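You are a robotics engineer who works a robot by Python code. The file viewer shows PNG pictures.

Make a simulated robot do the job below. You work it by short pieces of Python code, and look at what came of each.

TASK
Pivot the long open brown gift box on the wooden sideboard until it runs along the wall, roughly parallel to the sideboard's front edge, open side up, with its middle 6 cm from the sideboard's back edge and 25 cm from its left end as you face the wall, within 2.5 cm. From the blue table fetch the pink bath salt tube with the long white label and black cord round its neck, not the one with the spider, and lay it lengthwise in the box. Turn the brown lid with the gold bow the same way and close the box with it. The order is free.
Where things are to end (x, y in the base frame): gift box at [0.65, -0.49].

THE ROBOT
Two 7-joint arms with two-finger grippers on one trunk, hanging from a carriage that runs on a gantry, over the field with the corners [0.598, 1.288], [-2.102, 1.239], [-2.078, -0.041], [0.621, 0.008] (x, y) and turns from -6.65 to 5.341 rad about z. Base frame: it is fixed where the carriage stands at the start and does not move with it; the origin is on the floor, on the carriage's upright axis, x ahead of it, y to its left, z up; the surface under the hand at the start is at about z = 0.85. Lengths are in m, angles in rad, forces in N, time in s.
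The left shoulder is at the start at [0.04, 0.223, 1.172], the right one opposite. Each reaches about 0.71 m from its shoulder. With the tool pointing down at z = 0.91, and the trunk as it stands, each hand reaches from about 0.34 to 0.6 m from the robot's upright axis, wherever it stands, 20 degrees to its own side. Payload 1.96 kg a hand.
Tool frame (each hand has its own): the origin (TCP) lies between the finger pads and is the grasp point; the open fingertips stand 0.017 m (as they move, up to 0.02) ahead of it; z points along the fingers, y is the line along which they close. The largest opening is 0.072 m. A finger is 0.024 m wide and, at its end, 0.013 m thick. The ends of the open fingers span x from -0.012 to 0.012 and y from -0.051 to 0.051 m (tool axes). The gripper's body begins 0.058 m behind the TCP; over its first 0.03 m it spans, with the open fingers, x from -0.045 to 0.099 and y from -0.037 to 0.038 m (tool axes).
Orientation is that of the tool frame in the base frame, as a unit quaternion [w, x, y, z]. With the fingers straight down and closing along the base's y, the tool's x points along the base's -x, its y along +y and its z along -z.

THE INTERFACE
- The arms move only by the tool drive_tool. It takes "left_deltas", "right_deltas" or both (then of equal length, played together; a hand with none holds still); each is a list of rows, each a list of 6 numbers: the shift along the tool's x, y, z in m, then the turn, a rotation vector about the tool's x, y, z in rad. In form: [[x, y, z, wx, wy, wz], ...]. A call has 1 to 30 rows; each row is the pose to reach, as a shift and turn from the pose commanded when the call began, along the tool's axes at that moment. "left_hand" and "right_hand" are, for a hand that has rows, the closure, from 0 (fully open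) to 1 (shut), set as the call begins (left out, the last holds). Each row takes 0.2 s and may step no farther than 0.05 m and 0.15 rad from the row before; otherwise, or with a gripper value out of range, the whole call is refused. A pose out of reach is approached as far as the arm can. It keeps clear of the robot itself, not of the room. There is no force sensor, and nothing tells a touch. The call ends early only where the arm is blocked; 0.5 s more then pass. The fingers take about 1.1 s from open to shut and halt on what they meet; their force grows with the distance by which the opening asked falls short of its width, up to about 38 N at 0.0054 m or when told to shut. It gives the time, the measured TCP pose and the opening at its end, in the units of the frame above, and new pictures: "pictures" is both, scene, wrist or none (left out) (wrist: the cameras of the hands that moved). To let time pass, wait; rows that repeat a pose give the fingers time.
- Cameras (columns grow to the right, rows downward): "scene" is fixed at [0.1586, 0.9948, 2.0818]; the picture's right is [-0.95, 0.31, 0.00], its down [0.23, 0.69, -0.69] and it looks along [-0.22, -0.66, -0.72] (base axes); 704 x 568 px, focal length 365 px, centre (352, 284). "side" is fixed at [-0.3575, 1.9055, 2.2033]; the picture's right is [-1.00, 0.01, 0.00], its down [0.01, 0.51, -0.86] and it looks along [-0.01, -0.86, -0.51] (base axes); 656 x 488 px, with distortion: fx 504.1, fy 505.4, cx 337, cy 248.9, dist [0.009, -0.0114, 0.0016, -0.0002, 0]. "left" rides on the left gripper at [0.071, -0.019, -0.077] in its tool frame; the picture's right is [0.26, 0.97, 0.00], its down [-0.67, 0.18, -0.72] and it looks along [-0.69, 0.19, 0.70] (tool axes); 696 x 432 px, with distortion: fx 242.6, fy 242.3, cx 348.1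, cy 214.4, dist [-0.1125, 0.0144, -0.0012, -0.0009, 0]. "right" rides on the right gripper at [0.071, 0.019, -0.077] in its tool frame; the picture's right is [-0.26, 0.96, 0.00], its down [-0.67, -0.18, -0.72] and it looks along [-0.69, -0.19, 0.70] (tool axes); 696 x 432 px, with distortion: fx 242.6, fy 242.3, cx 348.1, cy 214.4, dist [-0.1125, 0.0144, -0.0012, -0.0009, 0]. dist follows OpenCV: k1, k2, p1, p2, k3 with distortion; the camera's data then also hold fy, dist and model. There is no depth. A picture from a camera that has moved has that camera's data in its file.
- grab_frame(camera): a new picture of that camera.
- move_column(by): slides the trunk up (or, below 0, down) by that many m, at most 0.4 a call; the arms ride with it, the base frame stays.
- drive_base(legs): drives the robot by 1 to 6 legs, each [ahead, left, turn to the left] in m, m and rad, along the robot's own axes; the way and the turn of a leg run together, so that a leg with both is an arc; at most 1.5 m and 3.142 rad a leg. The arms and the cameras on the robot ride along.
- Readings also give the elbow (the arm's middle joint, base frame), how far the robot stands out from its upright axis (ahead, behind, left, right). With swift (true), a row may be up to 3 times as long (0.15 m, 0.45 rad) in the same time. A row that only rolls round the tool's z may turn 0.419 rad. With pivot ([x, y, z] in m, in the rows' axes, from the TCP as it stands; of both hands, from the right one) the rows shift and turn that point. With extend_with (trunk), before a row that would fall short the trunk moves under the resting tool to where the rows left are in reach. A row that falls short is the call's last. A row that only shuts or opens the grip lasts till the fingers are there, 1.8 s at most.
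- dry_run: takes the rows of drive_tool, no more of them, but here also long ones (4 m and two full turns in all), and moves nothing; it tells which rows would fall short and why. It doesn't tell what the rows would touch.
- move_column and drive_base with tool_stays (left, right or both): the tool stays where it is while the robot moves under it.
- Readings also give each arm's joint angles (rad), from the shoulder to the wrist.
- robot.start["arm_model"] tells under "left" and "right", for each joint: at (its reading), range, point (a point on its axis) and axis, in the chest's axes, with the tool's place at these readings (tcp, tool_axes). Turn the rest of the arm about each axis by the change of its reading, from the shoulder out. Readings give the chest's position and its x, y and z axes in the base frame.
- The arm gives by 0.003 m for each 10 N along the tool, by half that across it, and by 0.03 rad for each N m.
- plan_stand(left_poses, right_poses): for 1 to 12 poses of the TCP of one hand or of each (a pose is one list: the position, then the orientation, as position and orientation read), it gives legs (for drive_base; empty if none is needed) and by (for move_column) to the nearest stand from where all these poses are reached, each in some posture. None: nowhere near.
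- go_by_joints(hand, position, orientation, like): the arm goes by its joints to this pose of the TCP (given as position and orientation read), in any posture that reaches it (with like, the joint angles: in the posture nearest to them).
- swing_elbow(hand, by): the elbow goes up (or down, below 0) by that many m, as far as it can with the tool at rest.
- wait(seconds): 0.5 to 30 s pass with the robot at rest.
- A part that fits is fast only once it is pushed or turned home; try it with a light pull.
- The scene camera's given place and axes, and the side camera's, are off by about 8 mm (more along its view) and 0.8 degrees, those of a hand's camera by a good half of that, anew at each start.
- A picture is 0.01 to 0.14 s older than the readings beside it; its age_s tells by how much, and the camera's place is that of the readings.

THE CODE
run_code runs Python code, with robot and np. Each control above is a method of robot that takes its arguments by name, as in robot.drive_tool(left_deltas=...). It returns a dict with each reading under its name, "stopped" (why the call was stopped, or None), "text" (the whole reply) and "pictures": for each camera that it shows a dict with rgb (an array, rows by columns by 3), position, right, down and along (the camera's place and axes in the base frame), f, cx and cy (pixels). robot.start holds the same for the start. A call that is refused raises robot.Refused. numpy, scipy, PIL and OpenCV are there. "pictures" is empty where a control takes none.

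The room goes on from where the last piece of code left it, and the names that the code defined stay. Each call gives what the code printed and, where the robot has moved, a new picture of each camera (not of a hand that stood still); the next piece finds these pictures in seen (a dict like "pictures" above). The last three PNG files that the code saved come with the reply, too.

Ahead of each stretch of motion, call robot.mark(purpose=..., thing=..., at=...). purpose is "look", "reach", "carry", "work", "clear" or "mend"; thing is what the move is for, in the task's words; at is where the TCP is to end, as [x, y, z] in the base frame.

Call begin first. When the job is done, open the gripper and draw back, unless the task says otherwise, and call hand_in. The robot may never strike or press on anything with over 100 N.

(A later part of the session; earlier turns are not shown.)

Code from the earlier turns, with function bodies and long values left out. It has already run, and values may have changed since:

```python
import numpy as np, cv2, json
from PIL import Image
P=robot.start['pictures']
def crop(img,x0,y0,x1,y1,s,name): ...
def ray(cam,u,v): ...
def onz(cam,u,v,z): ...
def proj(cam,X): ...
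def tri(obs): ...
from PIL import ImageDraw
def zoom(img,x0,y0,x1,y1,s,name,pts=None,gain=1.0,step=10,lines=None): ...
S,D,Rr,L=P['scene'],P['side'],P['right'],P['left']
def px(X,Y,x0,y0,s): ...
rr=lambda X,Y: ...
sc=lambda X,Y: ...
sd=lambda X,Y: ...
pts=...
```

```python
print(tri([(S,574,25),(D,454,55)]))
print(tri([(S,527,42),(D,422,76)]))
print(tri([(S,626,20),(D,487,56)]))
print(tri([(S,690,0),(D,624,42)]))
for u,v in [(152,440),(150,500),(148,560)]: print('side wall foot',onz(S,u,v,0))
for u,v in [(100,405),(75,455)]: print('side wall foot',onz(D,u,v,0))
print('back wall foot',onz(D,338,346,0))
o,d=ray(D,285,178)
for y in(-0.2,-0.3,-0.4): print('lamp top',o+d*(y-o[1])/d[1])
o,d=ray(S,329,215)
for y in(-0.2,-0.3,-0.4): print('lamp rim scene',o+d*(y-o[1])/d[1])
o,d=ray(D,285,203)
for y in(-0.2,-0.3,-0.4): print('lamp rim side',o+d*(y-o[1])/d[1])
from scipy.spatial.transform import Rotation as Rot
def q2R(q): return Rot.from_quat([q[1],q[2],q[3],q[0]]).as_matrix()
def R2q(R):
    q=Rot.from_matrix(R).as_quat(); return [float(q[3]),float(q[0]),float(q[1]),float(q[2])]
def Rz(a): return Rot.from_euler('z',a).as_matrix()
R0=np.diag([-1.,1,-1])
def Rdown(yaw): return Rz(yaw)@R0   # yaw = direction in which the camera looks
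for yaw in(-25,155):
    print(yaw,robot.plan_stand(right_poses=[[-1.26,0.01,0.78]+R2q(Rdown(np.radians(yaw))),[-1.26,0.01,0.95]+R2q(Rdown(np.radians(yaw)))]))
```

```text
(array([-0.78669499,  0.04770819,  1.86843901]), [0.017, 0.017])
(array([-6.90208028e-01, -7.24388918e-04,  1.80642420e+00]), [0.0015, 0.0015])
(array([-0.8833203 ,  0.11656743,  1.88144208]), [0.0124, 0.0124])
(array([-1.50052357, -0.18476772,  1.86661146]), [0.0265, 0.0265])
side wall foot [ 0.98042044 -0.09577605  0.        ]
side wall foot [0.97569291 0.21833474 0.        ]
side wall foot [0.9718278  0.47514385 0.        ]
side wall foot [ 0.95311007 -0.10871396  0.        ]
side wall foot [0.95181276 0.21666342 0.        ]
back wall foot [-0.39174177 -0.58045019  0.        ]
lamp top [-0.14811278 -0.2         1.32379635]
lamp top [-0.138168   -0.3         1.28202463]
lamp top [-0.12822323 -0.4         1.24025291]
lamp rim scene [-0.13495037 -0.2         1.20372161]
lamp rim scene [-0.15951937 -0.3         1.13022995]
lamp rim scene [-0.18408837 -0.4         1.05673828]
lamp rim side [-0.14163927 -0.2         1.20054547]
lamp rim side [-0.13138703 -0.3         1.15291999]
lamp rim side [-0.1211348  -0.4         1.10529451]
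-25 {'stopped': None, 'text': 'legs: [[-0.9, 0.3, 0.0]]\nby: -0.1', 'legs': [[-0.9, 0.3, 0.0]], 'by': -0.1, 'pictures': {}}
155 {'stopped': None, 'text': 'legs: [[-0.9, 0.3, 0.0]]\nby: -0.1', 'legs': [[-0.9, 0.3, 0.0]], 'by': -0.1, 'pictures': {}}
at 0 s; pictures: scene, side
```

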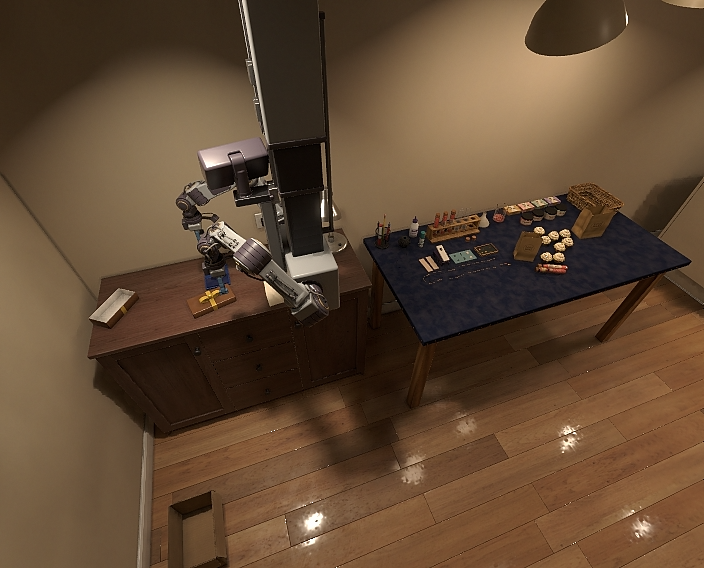

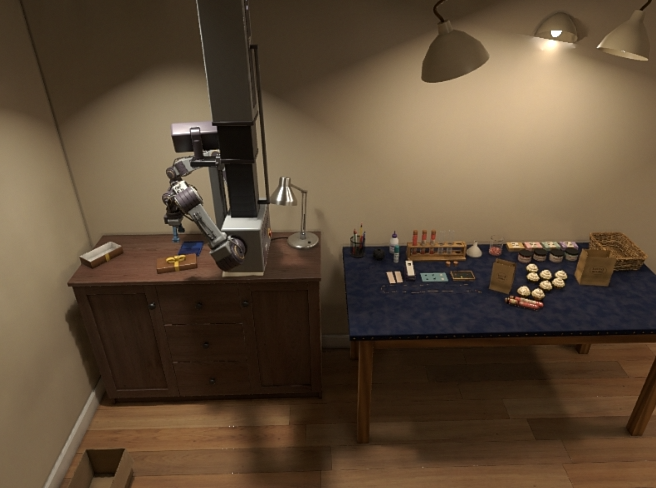

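```python
AM=robot.start['arm_model']
def fk(hand,q):
    m=AM[hand]; R=np.eye(3); t=np.zeros(3); pts=[]; axs=[]
    for i in range(7):
        p=np.array(m['point'][i]); a=np.array(m['axis'][i]); a=a/np.linalg.norm(a)
        pts.append(R@p+t); axs.append(R@a)
        Ri=Rot.from_rotvec(a*(q[i]-m['at'][i])).as_matrix(); ti=p-Ri@p
        t=R@ti+t; R=R@Ri
    return R@np.array(m['tcp'])+t, R@np.array(m['tool_axes']).T, np.array(pts), np.array(axs)
from scipy.optimize import least_squares
def ik(hand,p,Rt,q0,w=0.002):
    rg=np.array(AM[hand]['range']); q0=np.clip(np.array(q0,float),rg[:,0]+.021,rg[:,1]-.021)
    def f(q):
        pp,RR,_,_=fk(hand,q)
        return np.r_[pp-p,0.3*Rot.from_matrix(RR@Rt.T).as_rotvec(),w*(q-q0)]
    r=least_squares(f,q0,bounds=(rg[:,0]+.02,rg[:,1]-.02))
    return r.x,np.linalg.norm(r.fun[:6])
def ikw(hand,stand,cz,p,Rt,q0=None):
    Rb=Rz(stand[2]); c=np.array([stand[0],stand[1],cz])
    q,e=ik(hand,Rb.T@(np.array(p)-c),Rb.T@Rt,AM[hand]['at'] if q0 is None else q0)
    pts=fk(hand,q)[2]@Rb.T+c
    return q,e,pts
np.set_printoptions(suppress=True,precision=4,linewidth=150)
for st in [(-1.10,0.47,-np.pi/2),(-1.15,0.45,-np.pi/2)]:
  for cz in(1.17,1.07,1.0):
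    for z in(0.95,0.78):
        q,e,pts=ikw('right',st,cz,[-1.26,0.01,z],Rdown(np.radians(-25)))
        print(st[:2],cz,z,q.round(2),round(e,4),pts[3].round(2))
o,d=ray(D,195,123); print('head top',o+d*(0.1-o[1])/d[1], o+d*(-0.1-o[1])/d[1])
print(robot.plan_stand(right_poses=[[-1.26,0.01,0.78]+R2q(Rdown(np.radians(-90)))],left_poses=[[-0.8,0.01,0.78]+R2q(Rdown(np.radians(-90)))])['text'])
print(robot.plan_stand(right_poses=[[0.41,-0.5,0.9]+R2q(Rdown(np.radians(-90)))],left_poses=[[0.8,-0.5,0.9]+R2q(Rdown(np.radians(-90)))])['text'])
```

```text
(-1.1, 0.47) 1.17 0.95 [ 2.24 -0.15  0.03  1.51 -0.09 -0.73 -0.93] 0.0 [-1.28  0.21  1.31]
(-1.1, 0.47) 1.17 0.78 [ 1.69 -0.18 -0.05  1.16 -0.08 -0.53 -0.92] 0.0 [-1.28  0.17  1.17]
(-1.1, 0.47) 1.07 0.95 [ 2.48 -0.13  0.06  1.5  -0.11 -0.96 -0.92] 0.0 [-1.29  0.25  1.26]
(-1.1, 0.47) 1.07 0.78 [ 2.04 -0.17  0.01  1.42 -0.08 -0.61 -0.93] 0.0 [-1.28  0.19  1.16]
(-1.1, 0.47) 1.0 0.95 [ 2.58 -0.1   0.06  1.41 -0.14 -1.16 -0.9 ] 0.0 [-1.29  0.27  1.21]
(-1.1, 0.47) 1.0 0.78 [ 2.24 -0.15  0.03  1.51 -0.09 -0.73 -0.93] 0.0 [-1.28  0.21  1.14]
(-1.15, 0.45) 1.17 0.95 [ 2.28 -0.24  0.14  1.56 -0.07 -0.7  -0.82] 0.0 [-1.31  0.2   1.31]
(-1.15, 0.45) 1.17 0.78 [ 1.72 -0.29  0.01  1.23 -0.04 -0.49 -0.83] 0.0 [-1.3   0.16  1.18]
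(-1.15, 0.45) 1.07 0.95 [ 2.52 -0.19  0.17  1.56 -0.09 -0.94 -0.81] 0.0 [-1.32  0.24  1.26]
(-1.15, 0.45) 1.07 0.78 [ 2.08 -0.27  0.09  1.48 -0.05 -0.58 -0.83] 0.0 [-1.3   0.18  1.17]
(-1.15, 0.45) 1.0 0.95 [ 2.63 -0.16  0.19  1.47 -0.11 -1.14 -0.79] 0.0 [-1.33  0.26  1.21]
(-1.15, 0.45) 1.0 0.78 [ 2.28 -0.24  0.14  1.56 -0.07 -0.7  -0.82] 0.0 [-1.31  0.2   1.14]
head top [0.1357 0.1    1.6637] [ 0.1904 -0.1     1.6039]
legs: [[-1.05, 0.0, 0.0]]
by: 0.0
legs: [[0.5819, 0.0107, 0.0], [0.0, 0.0, -1.571]]
by: -0.1
at 0 s; pictures: scene, side
```

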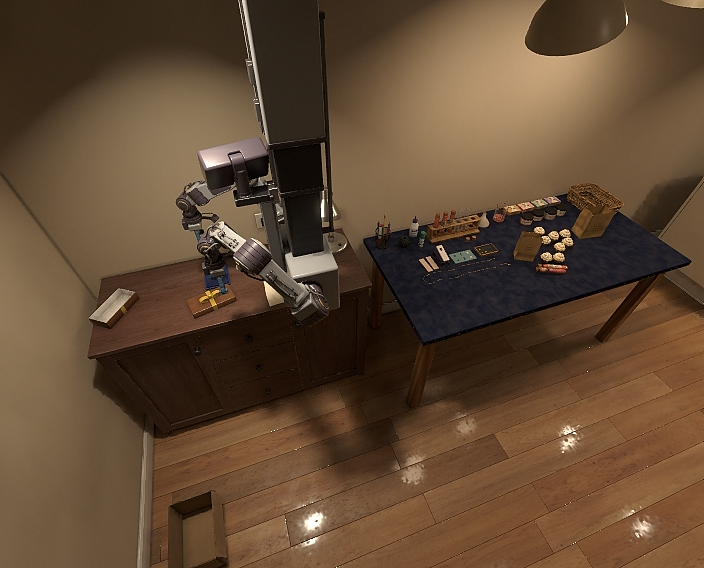

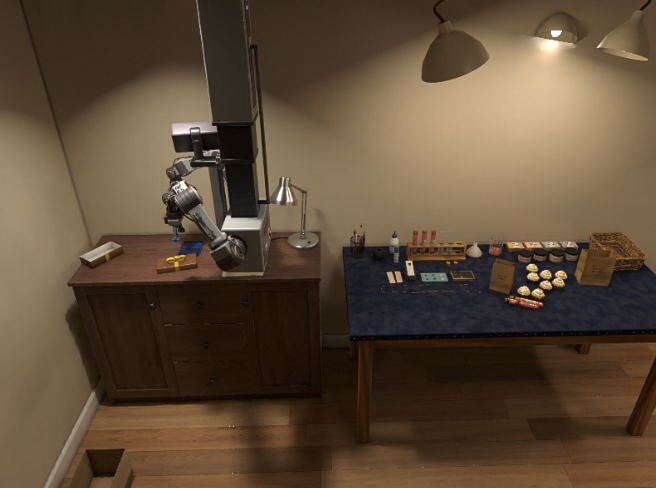

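```python
def show(r):
    print({k:v for k,v in r.items() if k not in('pictures','text','chest axes','arm_model')})
def stand(r):
    c=r['chest position']; ax=np.array(r['chest axes']); 
    return np.array([c[0],c[1],np.arctan2(ax[0][1],ax[0][0])])
robot.mark(purpose='reach',thing='pink bath salt tube with the long white label',at=[-1.26,0.01,0.78])
r=robot.drive_base(legs=[[-0.1,0.48,0],[-0.38,-0.17,-np.pi/2]])
show(r); print(r['chest axes'])
x,y,h=r['robot x, y, heading']
if r['stopped'] is None:
    d=Rz(h)[:2,:2].T@(np.array([-1.10,0.47])-[x,y])
    print(d)
    r=robot.drive_base(legs=[[float(d[0]),float(d[1]),0]])
    show(r); print(r['chest axes'])
```

```text
{'stopped': None, 'time': 6.7, 'left_position': [-0.475, 0.2951, 1.1348], 'left_orientation': [0.0, 0.692, 0.722, 0.0], 'left_width': 0.0721, 'left_joint angles': [2.623, -0.119, 1.129, 1.602, 0.883, -1.021, 0.284], 'left_elbow': [-0.2794, 0.4342, 1.3872], 'right_position': [-0.7761, 0.2118, 1.1245], 'right_orientation': [0.0, 0.692, 0.722, 0.0], 'right_width': 0.072, 'right_joint angles': [2.857, 0.178, -0.215, 1.773, 0.213, -1.04, -0.442], 'right_elbow': [-0.72, 0.4543, 1.4084], 'trunk travel left (down, up)': [-0.575, 0.265], 'robot x, y, heading': [-0.4508, 0.6015, -1.532], 'stands out': [0.425, 0.094, 0.279, 0.393], 'chest position': [-0.4519, 0.6041, 1.1717], 'cut short': 'leg 2'}
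[[0.0428, -0.9991, 0.0001], [0.9991, 0.0428, 0.0001], [-0.0001, 0.0001, 1.0]]
[ 0.1062 -0.6538]
{'stopped': None, 'time': 10.5, 'left_position': [-1.1248, 0.1639, 1.1335], 'left_orientation': [0.0, 0.695, 0.719, 0.001], 'left_width': 0.0721, 'left_joint angles': [2.623, -0.119, 1.129, 1.602, 0.883, -1.021, 0.284], 'left_elbow': [-0.9284, 0.3027, 1.3885], 'right_position': [-1.4273, 0.0841, 1.1238], 'right_orientation': [-0.001, 0.696, 0.718, 0.001], 'right_width': 0.072, 'right_joint angles': [2.857, 0.18, -0.215, 1.773, 0.213, -1.04, -0.442], 'right_elbow': [-1.3703, 0.327, 1.4108], 'trunk travel left (down, up)': [-0.575, 0.265], 'robot x, y, heading': [-1.1042, 0.4736, -1.537], 'stands out': [0.425, 0.094, 0.279, 0.392], 'chest position': [-1.0993, 0.474, 1.1711]}
[[0.0339, -0.9994, 0.0], [0.9994, 0.0339, 0.0002], [-0.0002, -0.0001, 1.0]]
at 10 s; pictures: scene, right, left, side
```

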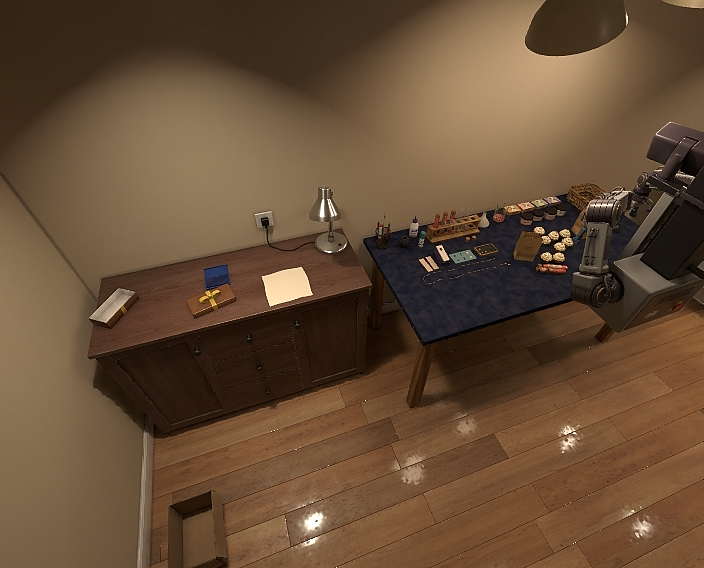

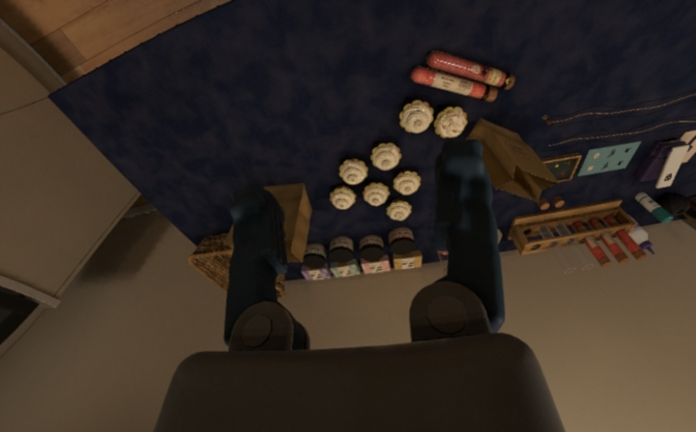

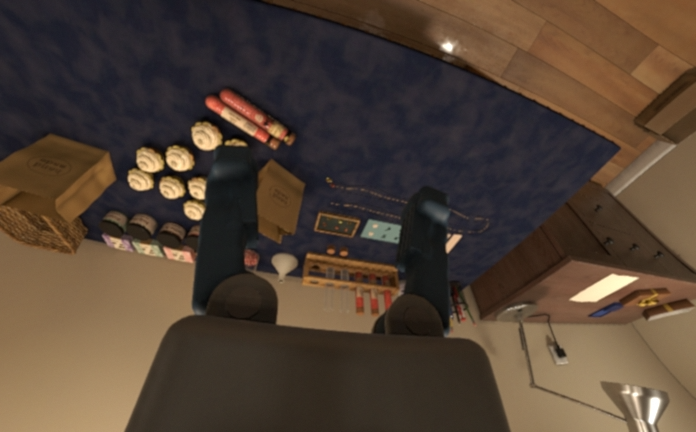

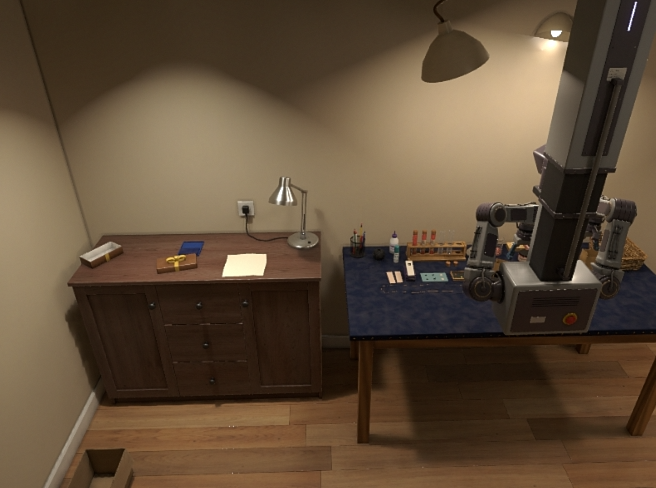

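```python
P1=dict(seen); r1=r
print(r['text'][:600])
zoom(seen['right']['rgb'],385,35,535,150,9,'a.png',gain=1.5)
zoom(seen['left']['rgb'],180,75,320,190,9,'b.png',gain=1.5)
for c in('left','right'): print({k:v for k,v in seen[c].items() if k!='rgb'})
```

```text
time: 10.5
left_position: [-1.1248, 0.1639, 1.1335]
left_orientation: [0.0, 0.695, 0.719, 0.001]
left_width: 0.0721
left_joint angles: [2.623, -0.119, 1.129, 1.602, 0.883, -1.021, 0.284]
left_elbow: [-0.9284, 0.3027, 1.3885]
right_position: [-1.4273, 0.0841, 1.1238]
right_orientation: [-0.001, 0.696, 0.718, 0.001]
right_width: 0.072
right_joint angles: [2.857, 0.18, -0.215, 1.773, 0.213, -1.04, -0.442]
right_elbow: [-1.3703, 0.327, 1.4108]
trunk travel left (down, up): [-0.575, 0.265]
robot x, y, heading: [-1.1042, 0.4736, -1.537]
stands out: [0.425, 0.094, 0.279, 0.392]
chest position: [-1.09
{'position': array([-1.146 ,  0.2327,  1.2117]), 'right': array([0.9552, 0.2956, 0.0005]), 'down': array([ 0.2059, -0.6663,  0.7167]), 'along': array([ 0.2122, -0.6846, -0.6973]), 'f': 242.6, 'cx': 348.1, 'cy': 214.4, 'fy': 242.3, 'dist': array([-0.1125,  0.0144, -0.0012, -0.0009,  0.    ]), 'model': 'radial', 'age_s': 0.039}
{'position': array([-1.4111,  0.1556,  1.2037]), 'right': array([ 0.9734, -0.2292, -0.0002]), 'down': array([-0.1601, -0.6805,  0.715 ]), 'along': array([-0.164 , -0.6959, -0.6991]), 'f': 242.6, 'cx': 348.1, 'cy': 214.4, 'fy': 242.3, 'dist': array([-0.1125,  0.0144, -0.0012, -0.0009,  0.    ]), 'model': 'radial', 'age_s': 0.027}
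at 10 s; pictures: a.png, b.png
```

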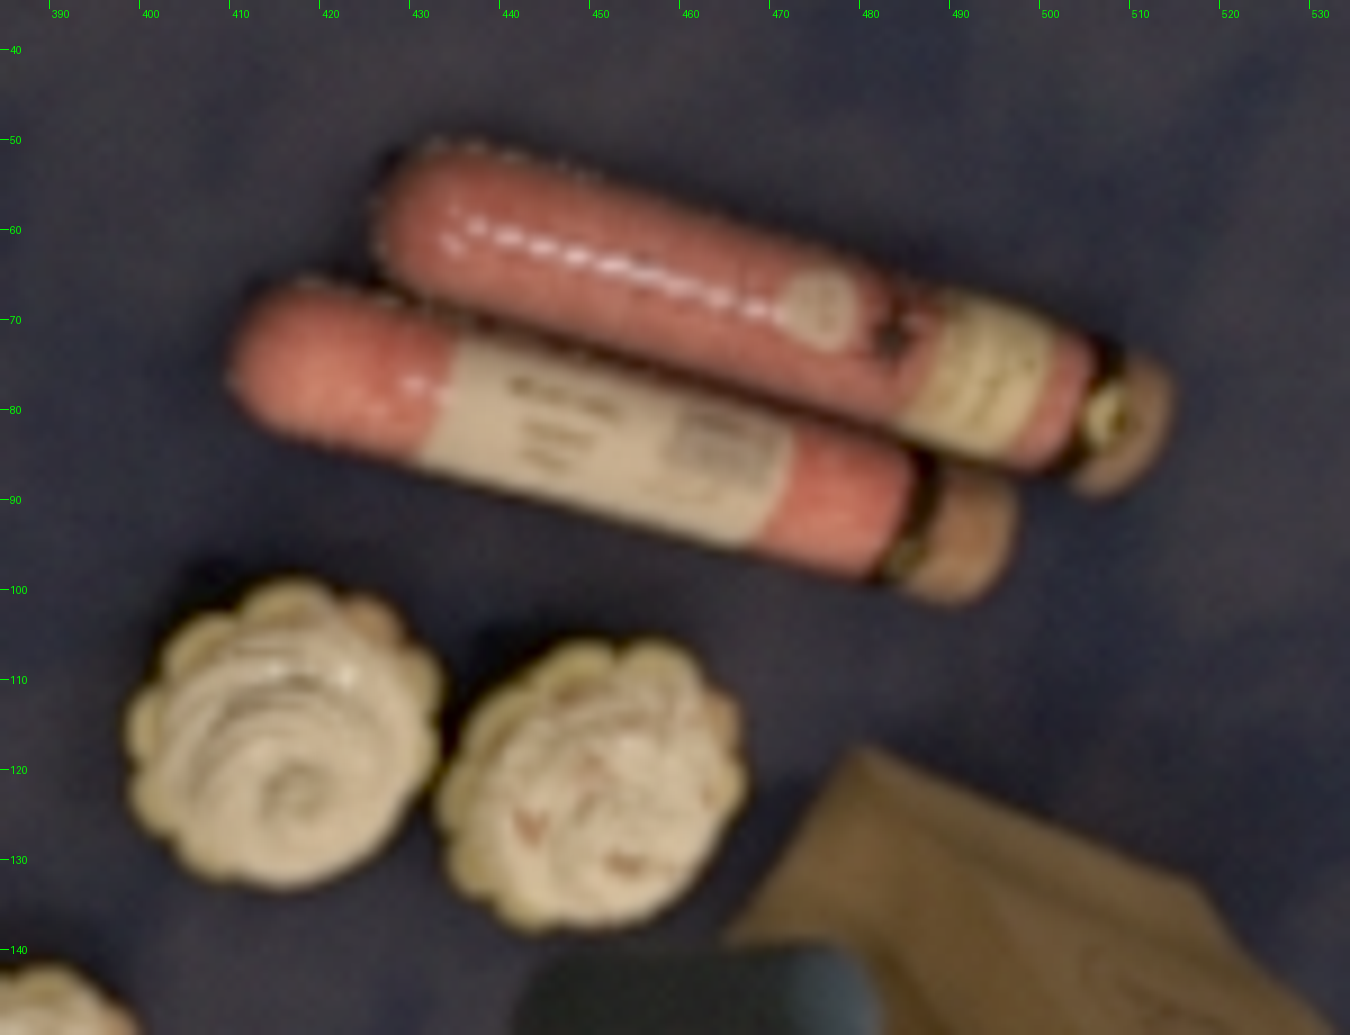

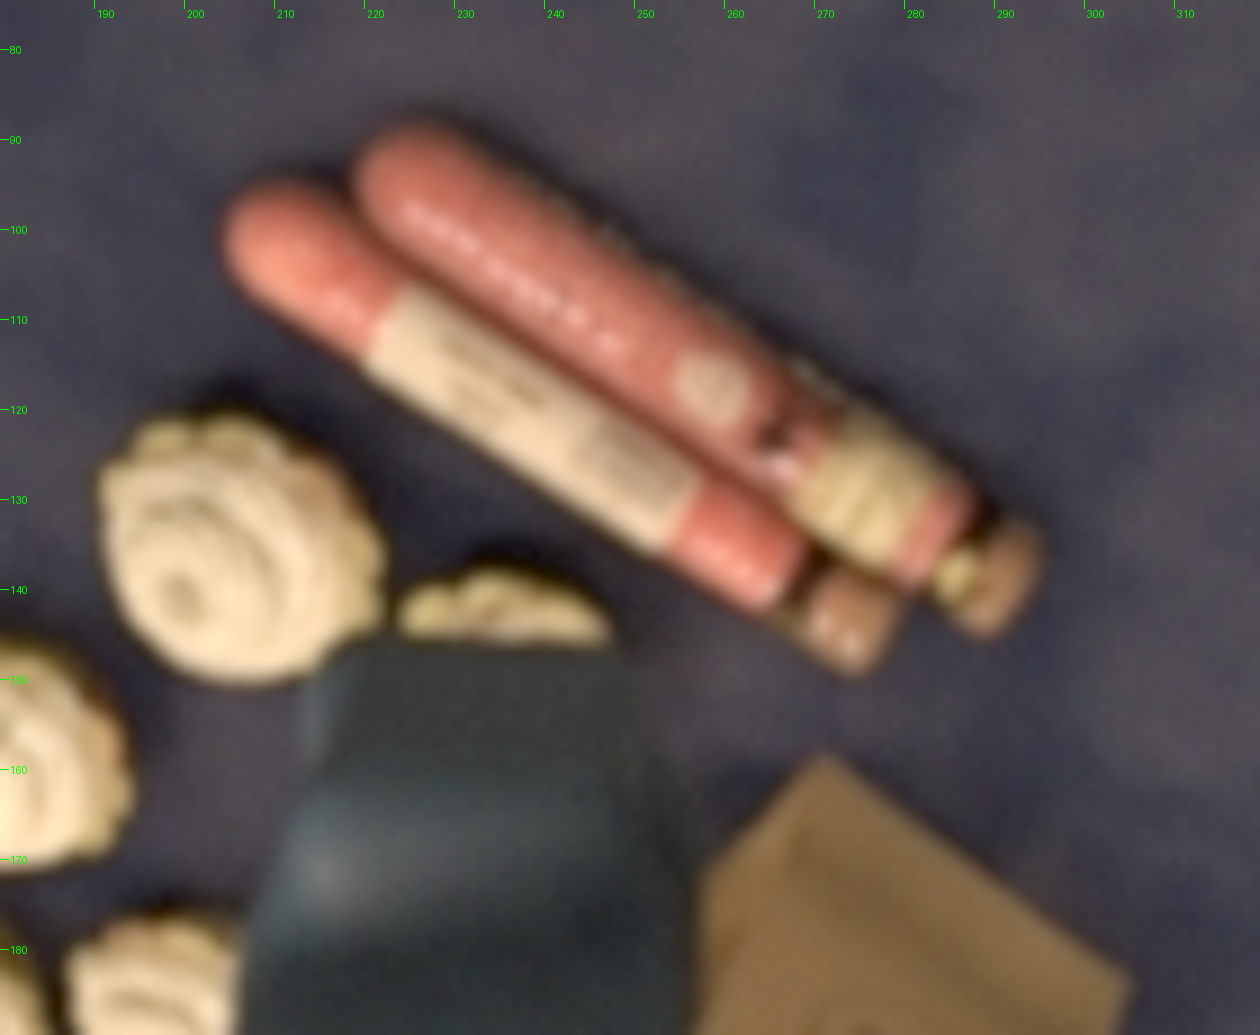

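```python
rr=lambda X,Y:(P1['right'],*px(X,Y,385,35,9))
ll=lambda X,Y:(P1['left'],*px(X,Y,180,75,9))
pts={
'tube round centre':[rr(310,362),ll(290,245)],
'tube cork centre':[rr(962,538),ll(850,620)],
'spider round centre':[rr(458,228),ll(425,187)],
'spider cork centre':[rr(1120,428),ll(995,578)],
'spider':[rr(892,337),ll(775,437)],
'disc':[rr(820,310),ll(712,388)],
'barcode':[rr(725,445),ll(635,462)],
'bag corner':[rr(860,745),ll(825,752)],
'cup top':[rr(293,797),ll(182,592)],
'charm':[rr(1105,415),ll(958,572)],
}
T={}
for k,o in pts.items():
    X,e=tri(o); T[k]=X; print(k,X.round(4),e)
a=T['tube cork centre']-T['tube round centre']; print(np.linalg.norm(a),np.degrees(np.arctan2(a[1],a[0])))
b=T['spider cork centre']-T['spider round centre']; print(np.linalg.norm(b),np.degrees(np.arctan2(b[1],b[0])))
u=a/np.linalg.norm(a); n=np.array([-u[1],u[0],0])
zt=T['tube round centre'][2]
for k in T: d=T[k]-T['tube round centre']; print(k,round(d@u,4),round(d@n,4))
for nm,(X,Y),z in [('cup1 edge',(300,577),zt+.005),('cup1 edge2',(375,597),zt+.005),('cup2 edge',(660,640),zt+.005),('cup2 edge2',(595,642),zt+.005),('tube far',(600,510),zt),('tube near',(600,365),zt),('sp far',(700,375),zt),('sp near',(740,225),zt),('tube tip',(226,365),zt),('cork tip',(1015,550),zt),('sp tip',(372,222),zt)]:
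    d=onz(*rr(X,Y),z)-T['tube round centre']; print(nm,round(d@u,4),round(d@n,4))
```

```text
tube round centre [-1.3272  0.0261  0.7983] [0.0024, 0.0024]
tube cork centre [-1.2115 -0.0224  0.8064] [0.0016, 0.0016]
spider round centre [-1.3011  0.0434  0.7977] [0.002, 0.002]
spider cork centre [-1.1837 -0.0067  0.8043] [0.0006, 0.0006]
spider [-1.2295  0.0162  0.809 ] [0.002, 0.002]
disc [-1.2424  0.0226  0.8084] [0.0019, 0.0019]
barcode [-1.2569  0.0017  0.8063] [0.0019, 0.0019]
bag corner [-1.2171 -0.0712  0.7861] [0.0015, 0.0015]
cup top [-1.3405 -0.0387  0.8277] [0.0015, 0.0015]
charm [-1.1906 -0.0019  0.8117] [0.0016, 0.0016]
0.1257385509958949 -22.74601517219841
0.12781962773598016 -23.096205872992797
tube round centre 0.0 0.0
tube cork centre 0.1257 0.0
spider round centre 0.0173 0.026
spider cork centre 0.1451 0.0252
spider 0.0944 0.0286
disc 0.0801 0.0295
barcode 0.0747 0.0047
bag corner 0.1382 -0.047
cup top 0.0147 -0.0647
charm 0.1374 0.0269
cup1 edge 0.0078 -0.0326
cup1 edge2 0.0226 -0.0333
cup2 edge 0.0785 -0.0298
cup2 edge2 0.0665 -0.0328
tube far 0.0591 -0.0112
tube near 0.0486 0.0122
sp far 0.0669 0.0146
sp near 0.063 0.039
tube tip -0.0159 -0.0015
cork tip 0.1404 -0.0001
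sp tip 0.0011 0.0255
at 10 s; pictures: none, as the robot has not moved
```

```python
from scipy.spatial.transform import Slerp
from scipy.interpolate import PchipInterpolator
ST={'r':r}
def pose(hand,r=None):
    r=r or ST['r']; return np.array(r[hand+'_position'],float),q2R(r[hand+'_orientation'])
def make_rows(p0,R0_,wps,step=0.04,astep=0.12,n=None,smooth=True):
    ps=[p0]+[np.array(w[0],float) for w in wps]
    rv=[np.zeros(3)]+[Rot.from_matrix(R0_.T@w[1]).as_rotvec() for w in wps]
    s=[0]
    for i in range(1,len(ps)):
        s.append(s[-1]+max(np.linalg.norm(ps[i]-ps[i-1])/step,np.linalg.norm(rv[i]-rv[i-1])/astep,1e-3))
    s=np.array(s); Y=np.c_[np.array(ps),np.array(rv)]
    f=PchipInterpolator(s,Y) if (smooth and len(ps)>2) else (lambda t:np.array([np.interp(t,s,Y[:,k]) for k in range(6)]).T)
    N=n or max(2,int(np.ceil(s[-1]))+2)
    while True:
        v=np.ones(N); 
        if N>=4: v[0]=.5; v[-1]=.35; v[-2]=.75
        t=np.cumsum(v)/v.sum()*s[-1]
        Z=f(t); rows=np.c_[(Z[:,:3]-p0)@R0_,Z[:,3:]]
        dd=np.diff(np.vstack([np.zeros(6),rows]),axis=0)
        if np.linalg.norm(dd[:,:3],axis=1).max()<0.049 and np.linalg.norm(dd[:,3:],axis=1).max()<0.147: break
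        N+=1
    return rows
LOG=[]
def move(hand,wps,grip=None,step=0.04,astep=0.12,n=None,hold=0,pictures='wrist',dry=False,pre=0,smooth=True):
    p0,Rc=pose(hand); rows=make_rows(p0,Rc,wps,step,astep,n,smooth)
    rows=[[0]*6]*pre+rows.tolist()+[rows[-1].tolist()]*hold
    if dry: print(robot.dry_run(**{hand+'_deltas':rows})['text']); return
    kw={hand+'_deltas':rows}
    if grip is not None: kw[hand+'_hand']=float(grip)
    r=robot.drive_tool(**kw,pictures=pictures); ST['r']=r
    p,Rm=pose(hand)
    print(hand,len(rows),'rows; stopped',r['stopped'],'pos',p,'err',(p-wps[-1][0]).round(4),'rot err',Rot.from_matrix(Rm@wps[-1][1].T).as_rotvec().round(4),'w',r[hand+'_width'],'q',r[hand+'_joint angles'],'t',r['time'])
    for k in r:
        if k not in robot.start: print(k,r[k])
    if hand in r['pictures']: LOG.append((hand,r['pictures'][hand],r))
    return r
yawT=np.radians(-22.9); u=np.array([np.cos(yawT),np.sin(yawT),0]); n=np.array([-u[1],u[0],0])
C0=T['tube round centre'].copy()
pre=C0-0.012*u; pre[2]=0.93
move('right',[(pre,Rdown(yawT))],dry=True)
robot.mark(purpose='reach',thing='free end of the pink bath salt tube with the long white label',at=[float(pre[0]),float(pre[1]),0.80])
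r=move('right',[(pre,Rdown(yawT))],grip=0.5)
```

```text
every row is in reach
right 12 rows; stopped None pos [-1.3381  0.0297  0.9312] err [ 0.0002 -0.0011  0.0012] rot err [ 0.002  -0.0004 -0.001 ] w 0.0358 q [2.25, 0.014, -0.113, 1.655, -0.096, -0.599, -1.166] t 13.3
right joints allow a turn about the tool's z of [4.887, -2.269]
at 13 s; pictures: scene, right, side
```

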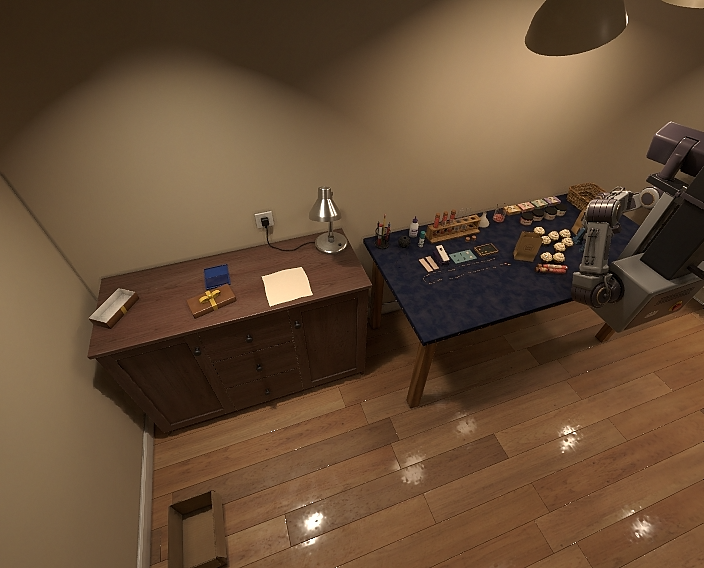

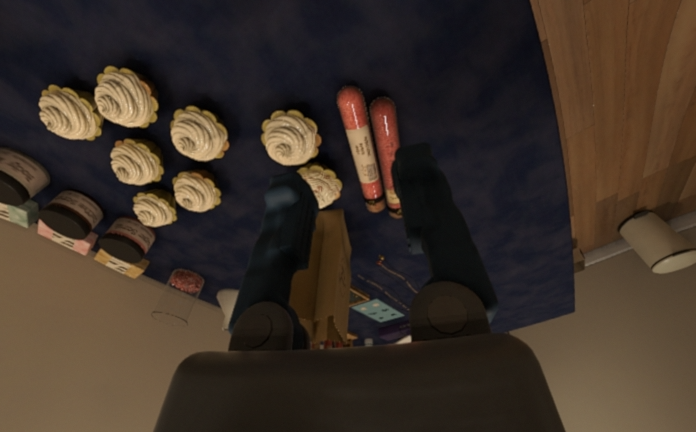

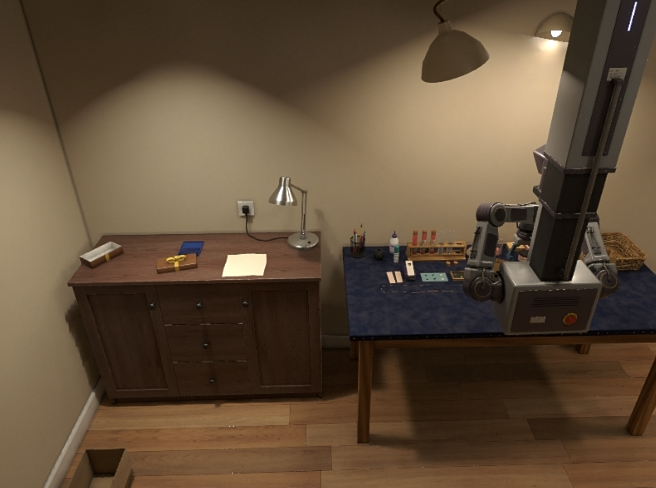

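```python
P2=dict(seen); r2=r
g=robot.grab_frame(camera='left'); P2['left']=g['pictures']['left']
zoom(P2['right']['rgb'],250,70,450,240,6,'a.png',gain=1.6,pts=proj(P2['right'],np.array(list(T.values()))))
zoom(P2['left']['rgb'],20,20,340,260,4,'b.png',gain=1.6,step=20)
zoom(P2['right']['rgb'],20,50,260,290,5,'c.png',gain=1.6)
```

```text
at 13 s; pictures: a.png, b.png, c.png
```

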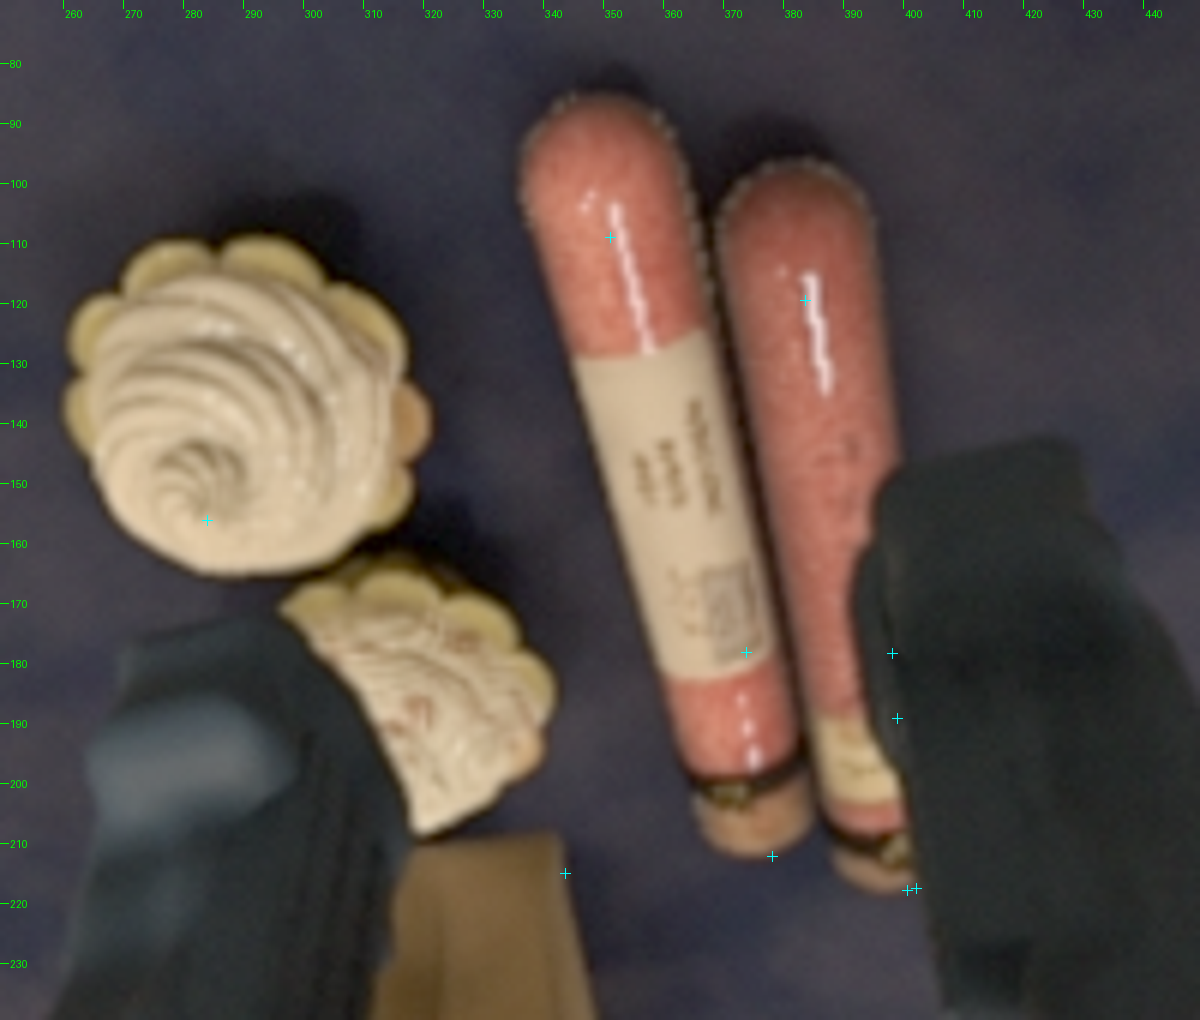

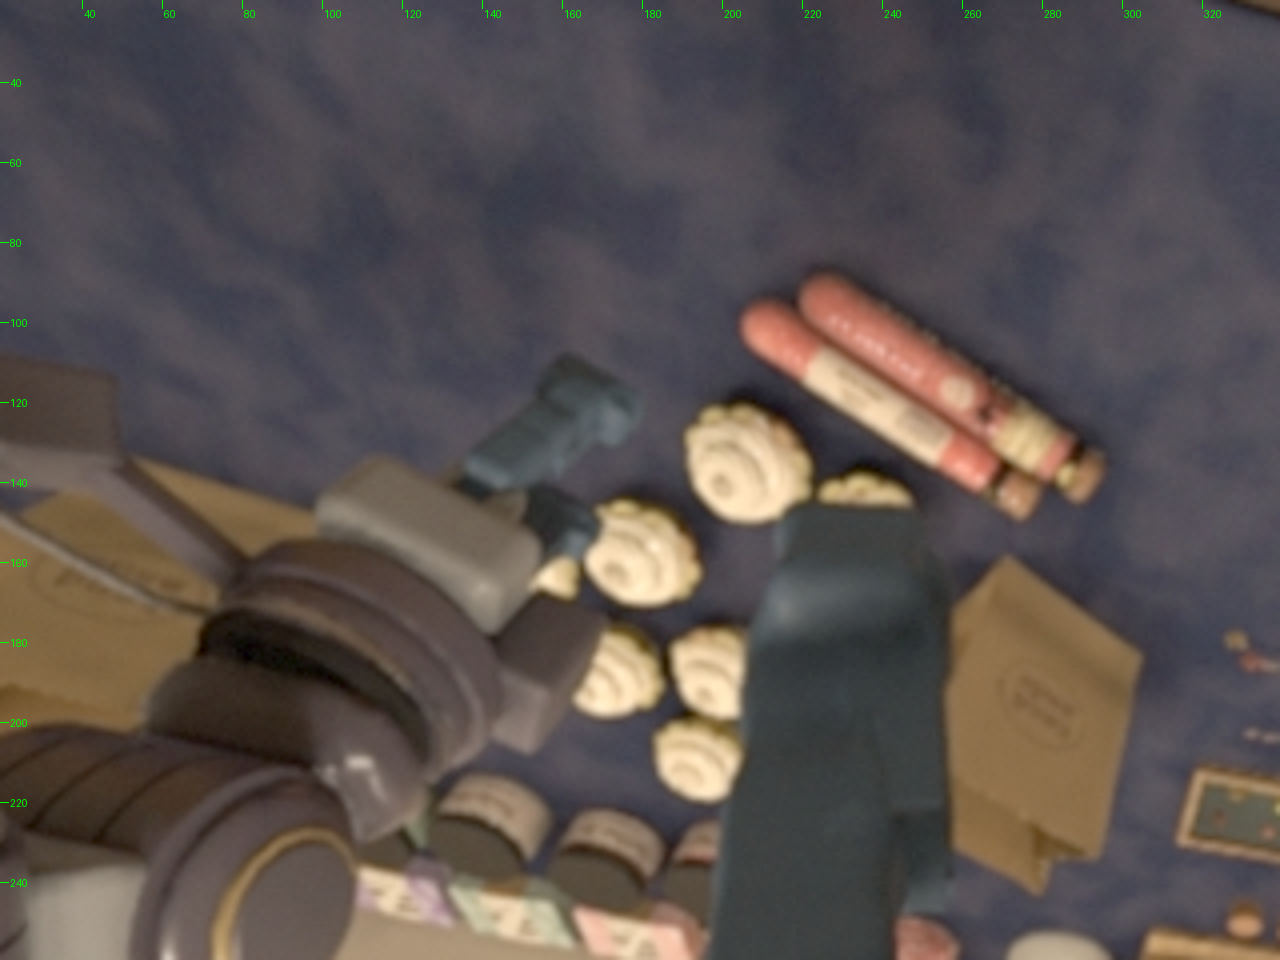

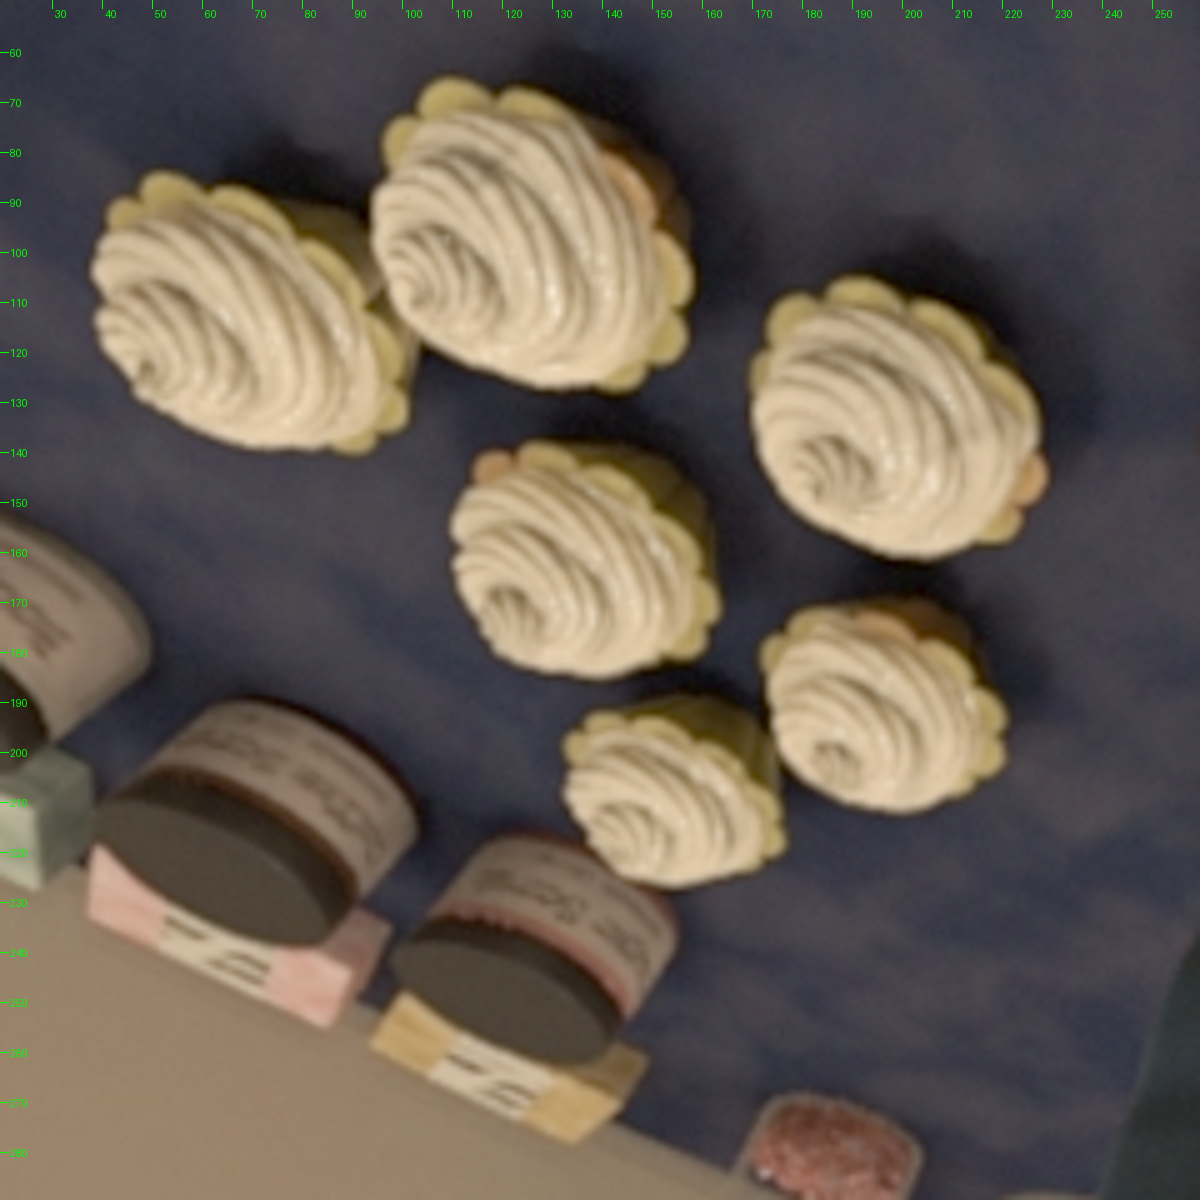

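```python
def ortho(cam,x0,x1,y0,y1,z,res=0.001):
    xs=np.arange(x0,x1,res); ys=np.arange(y0,y1,res); X,Y=np.meshgrid(xs,ys)
    Pw=np.c_[X.ravel(),Y.ravel(),np.full(X.size,z)]
    c=(Pw-cam['position'])@np.array([cam['right'],cam['down'],cam['along']]).T
    ok=(c[:,2]>0.02)&((c[:,0]**2+c[:,1]**2)/c[:,2]**2<5)
    uv=proj(cam,Pw).astype(np.float32); uv[~ok]=-100
    im=cv2.remap(cam['rgb'],uv[:,0].reshape(X.shape),uv[:,1].reshape(X.shape),cv2.INTER_CUBIC)
    return im
ext=(-1.65,-0.85,-0.35,0.27)
ims=[ortho(c,*ext,0.775) for c in(P1['right'],P1['left'],P2['right'])]
def hp(im,s1=2,s2=14):
    g=np.log(im.astype(np.float32).mean(2)+5); return cv2.GaussianBlur(g,(0,0),s1)-cv2.GaussianBlur(g,(0,0),s2)
for i,im in enumerate(ims):
    Image.fromarray(np.hstack([(255*(im/255.)**0.6).astype(np.uint8),np.repeat(np.clip(128+hp(im)*1200,0,255).astype(np.uint8)[...,None],3,2)])).save('abc'[i]+'.png')
```

```text
at 13 s; pictures: a.png, b.png, c.png
```

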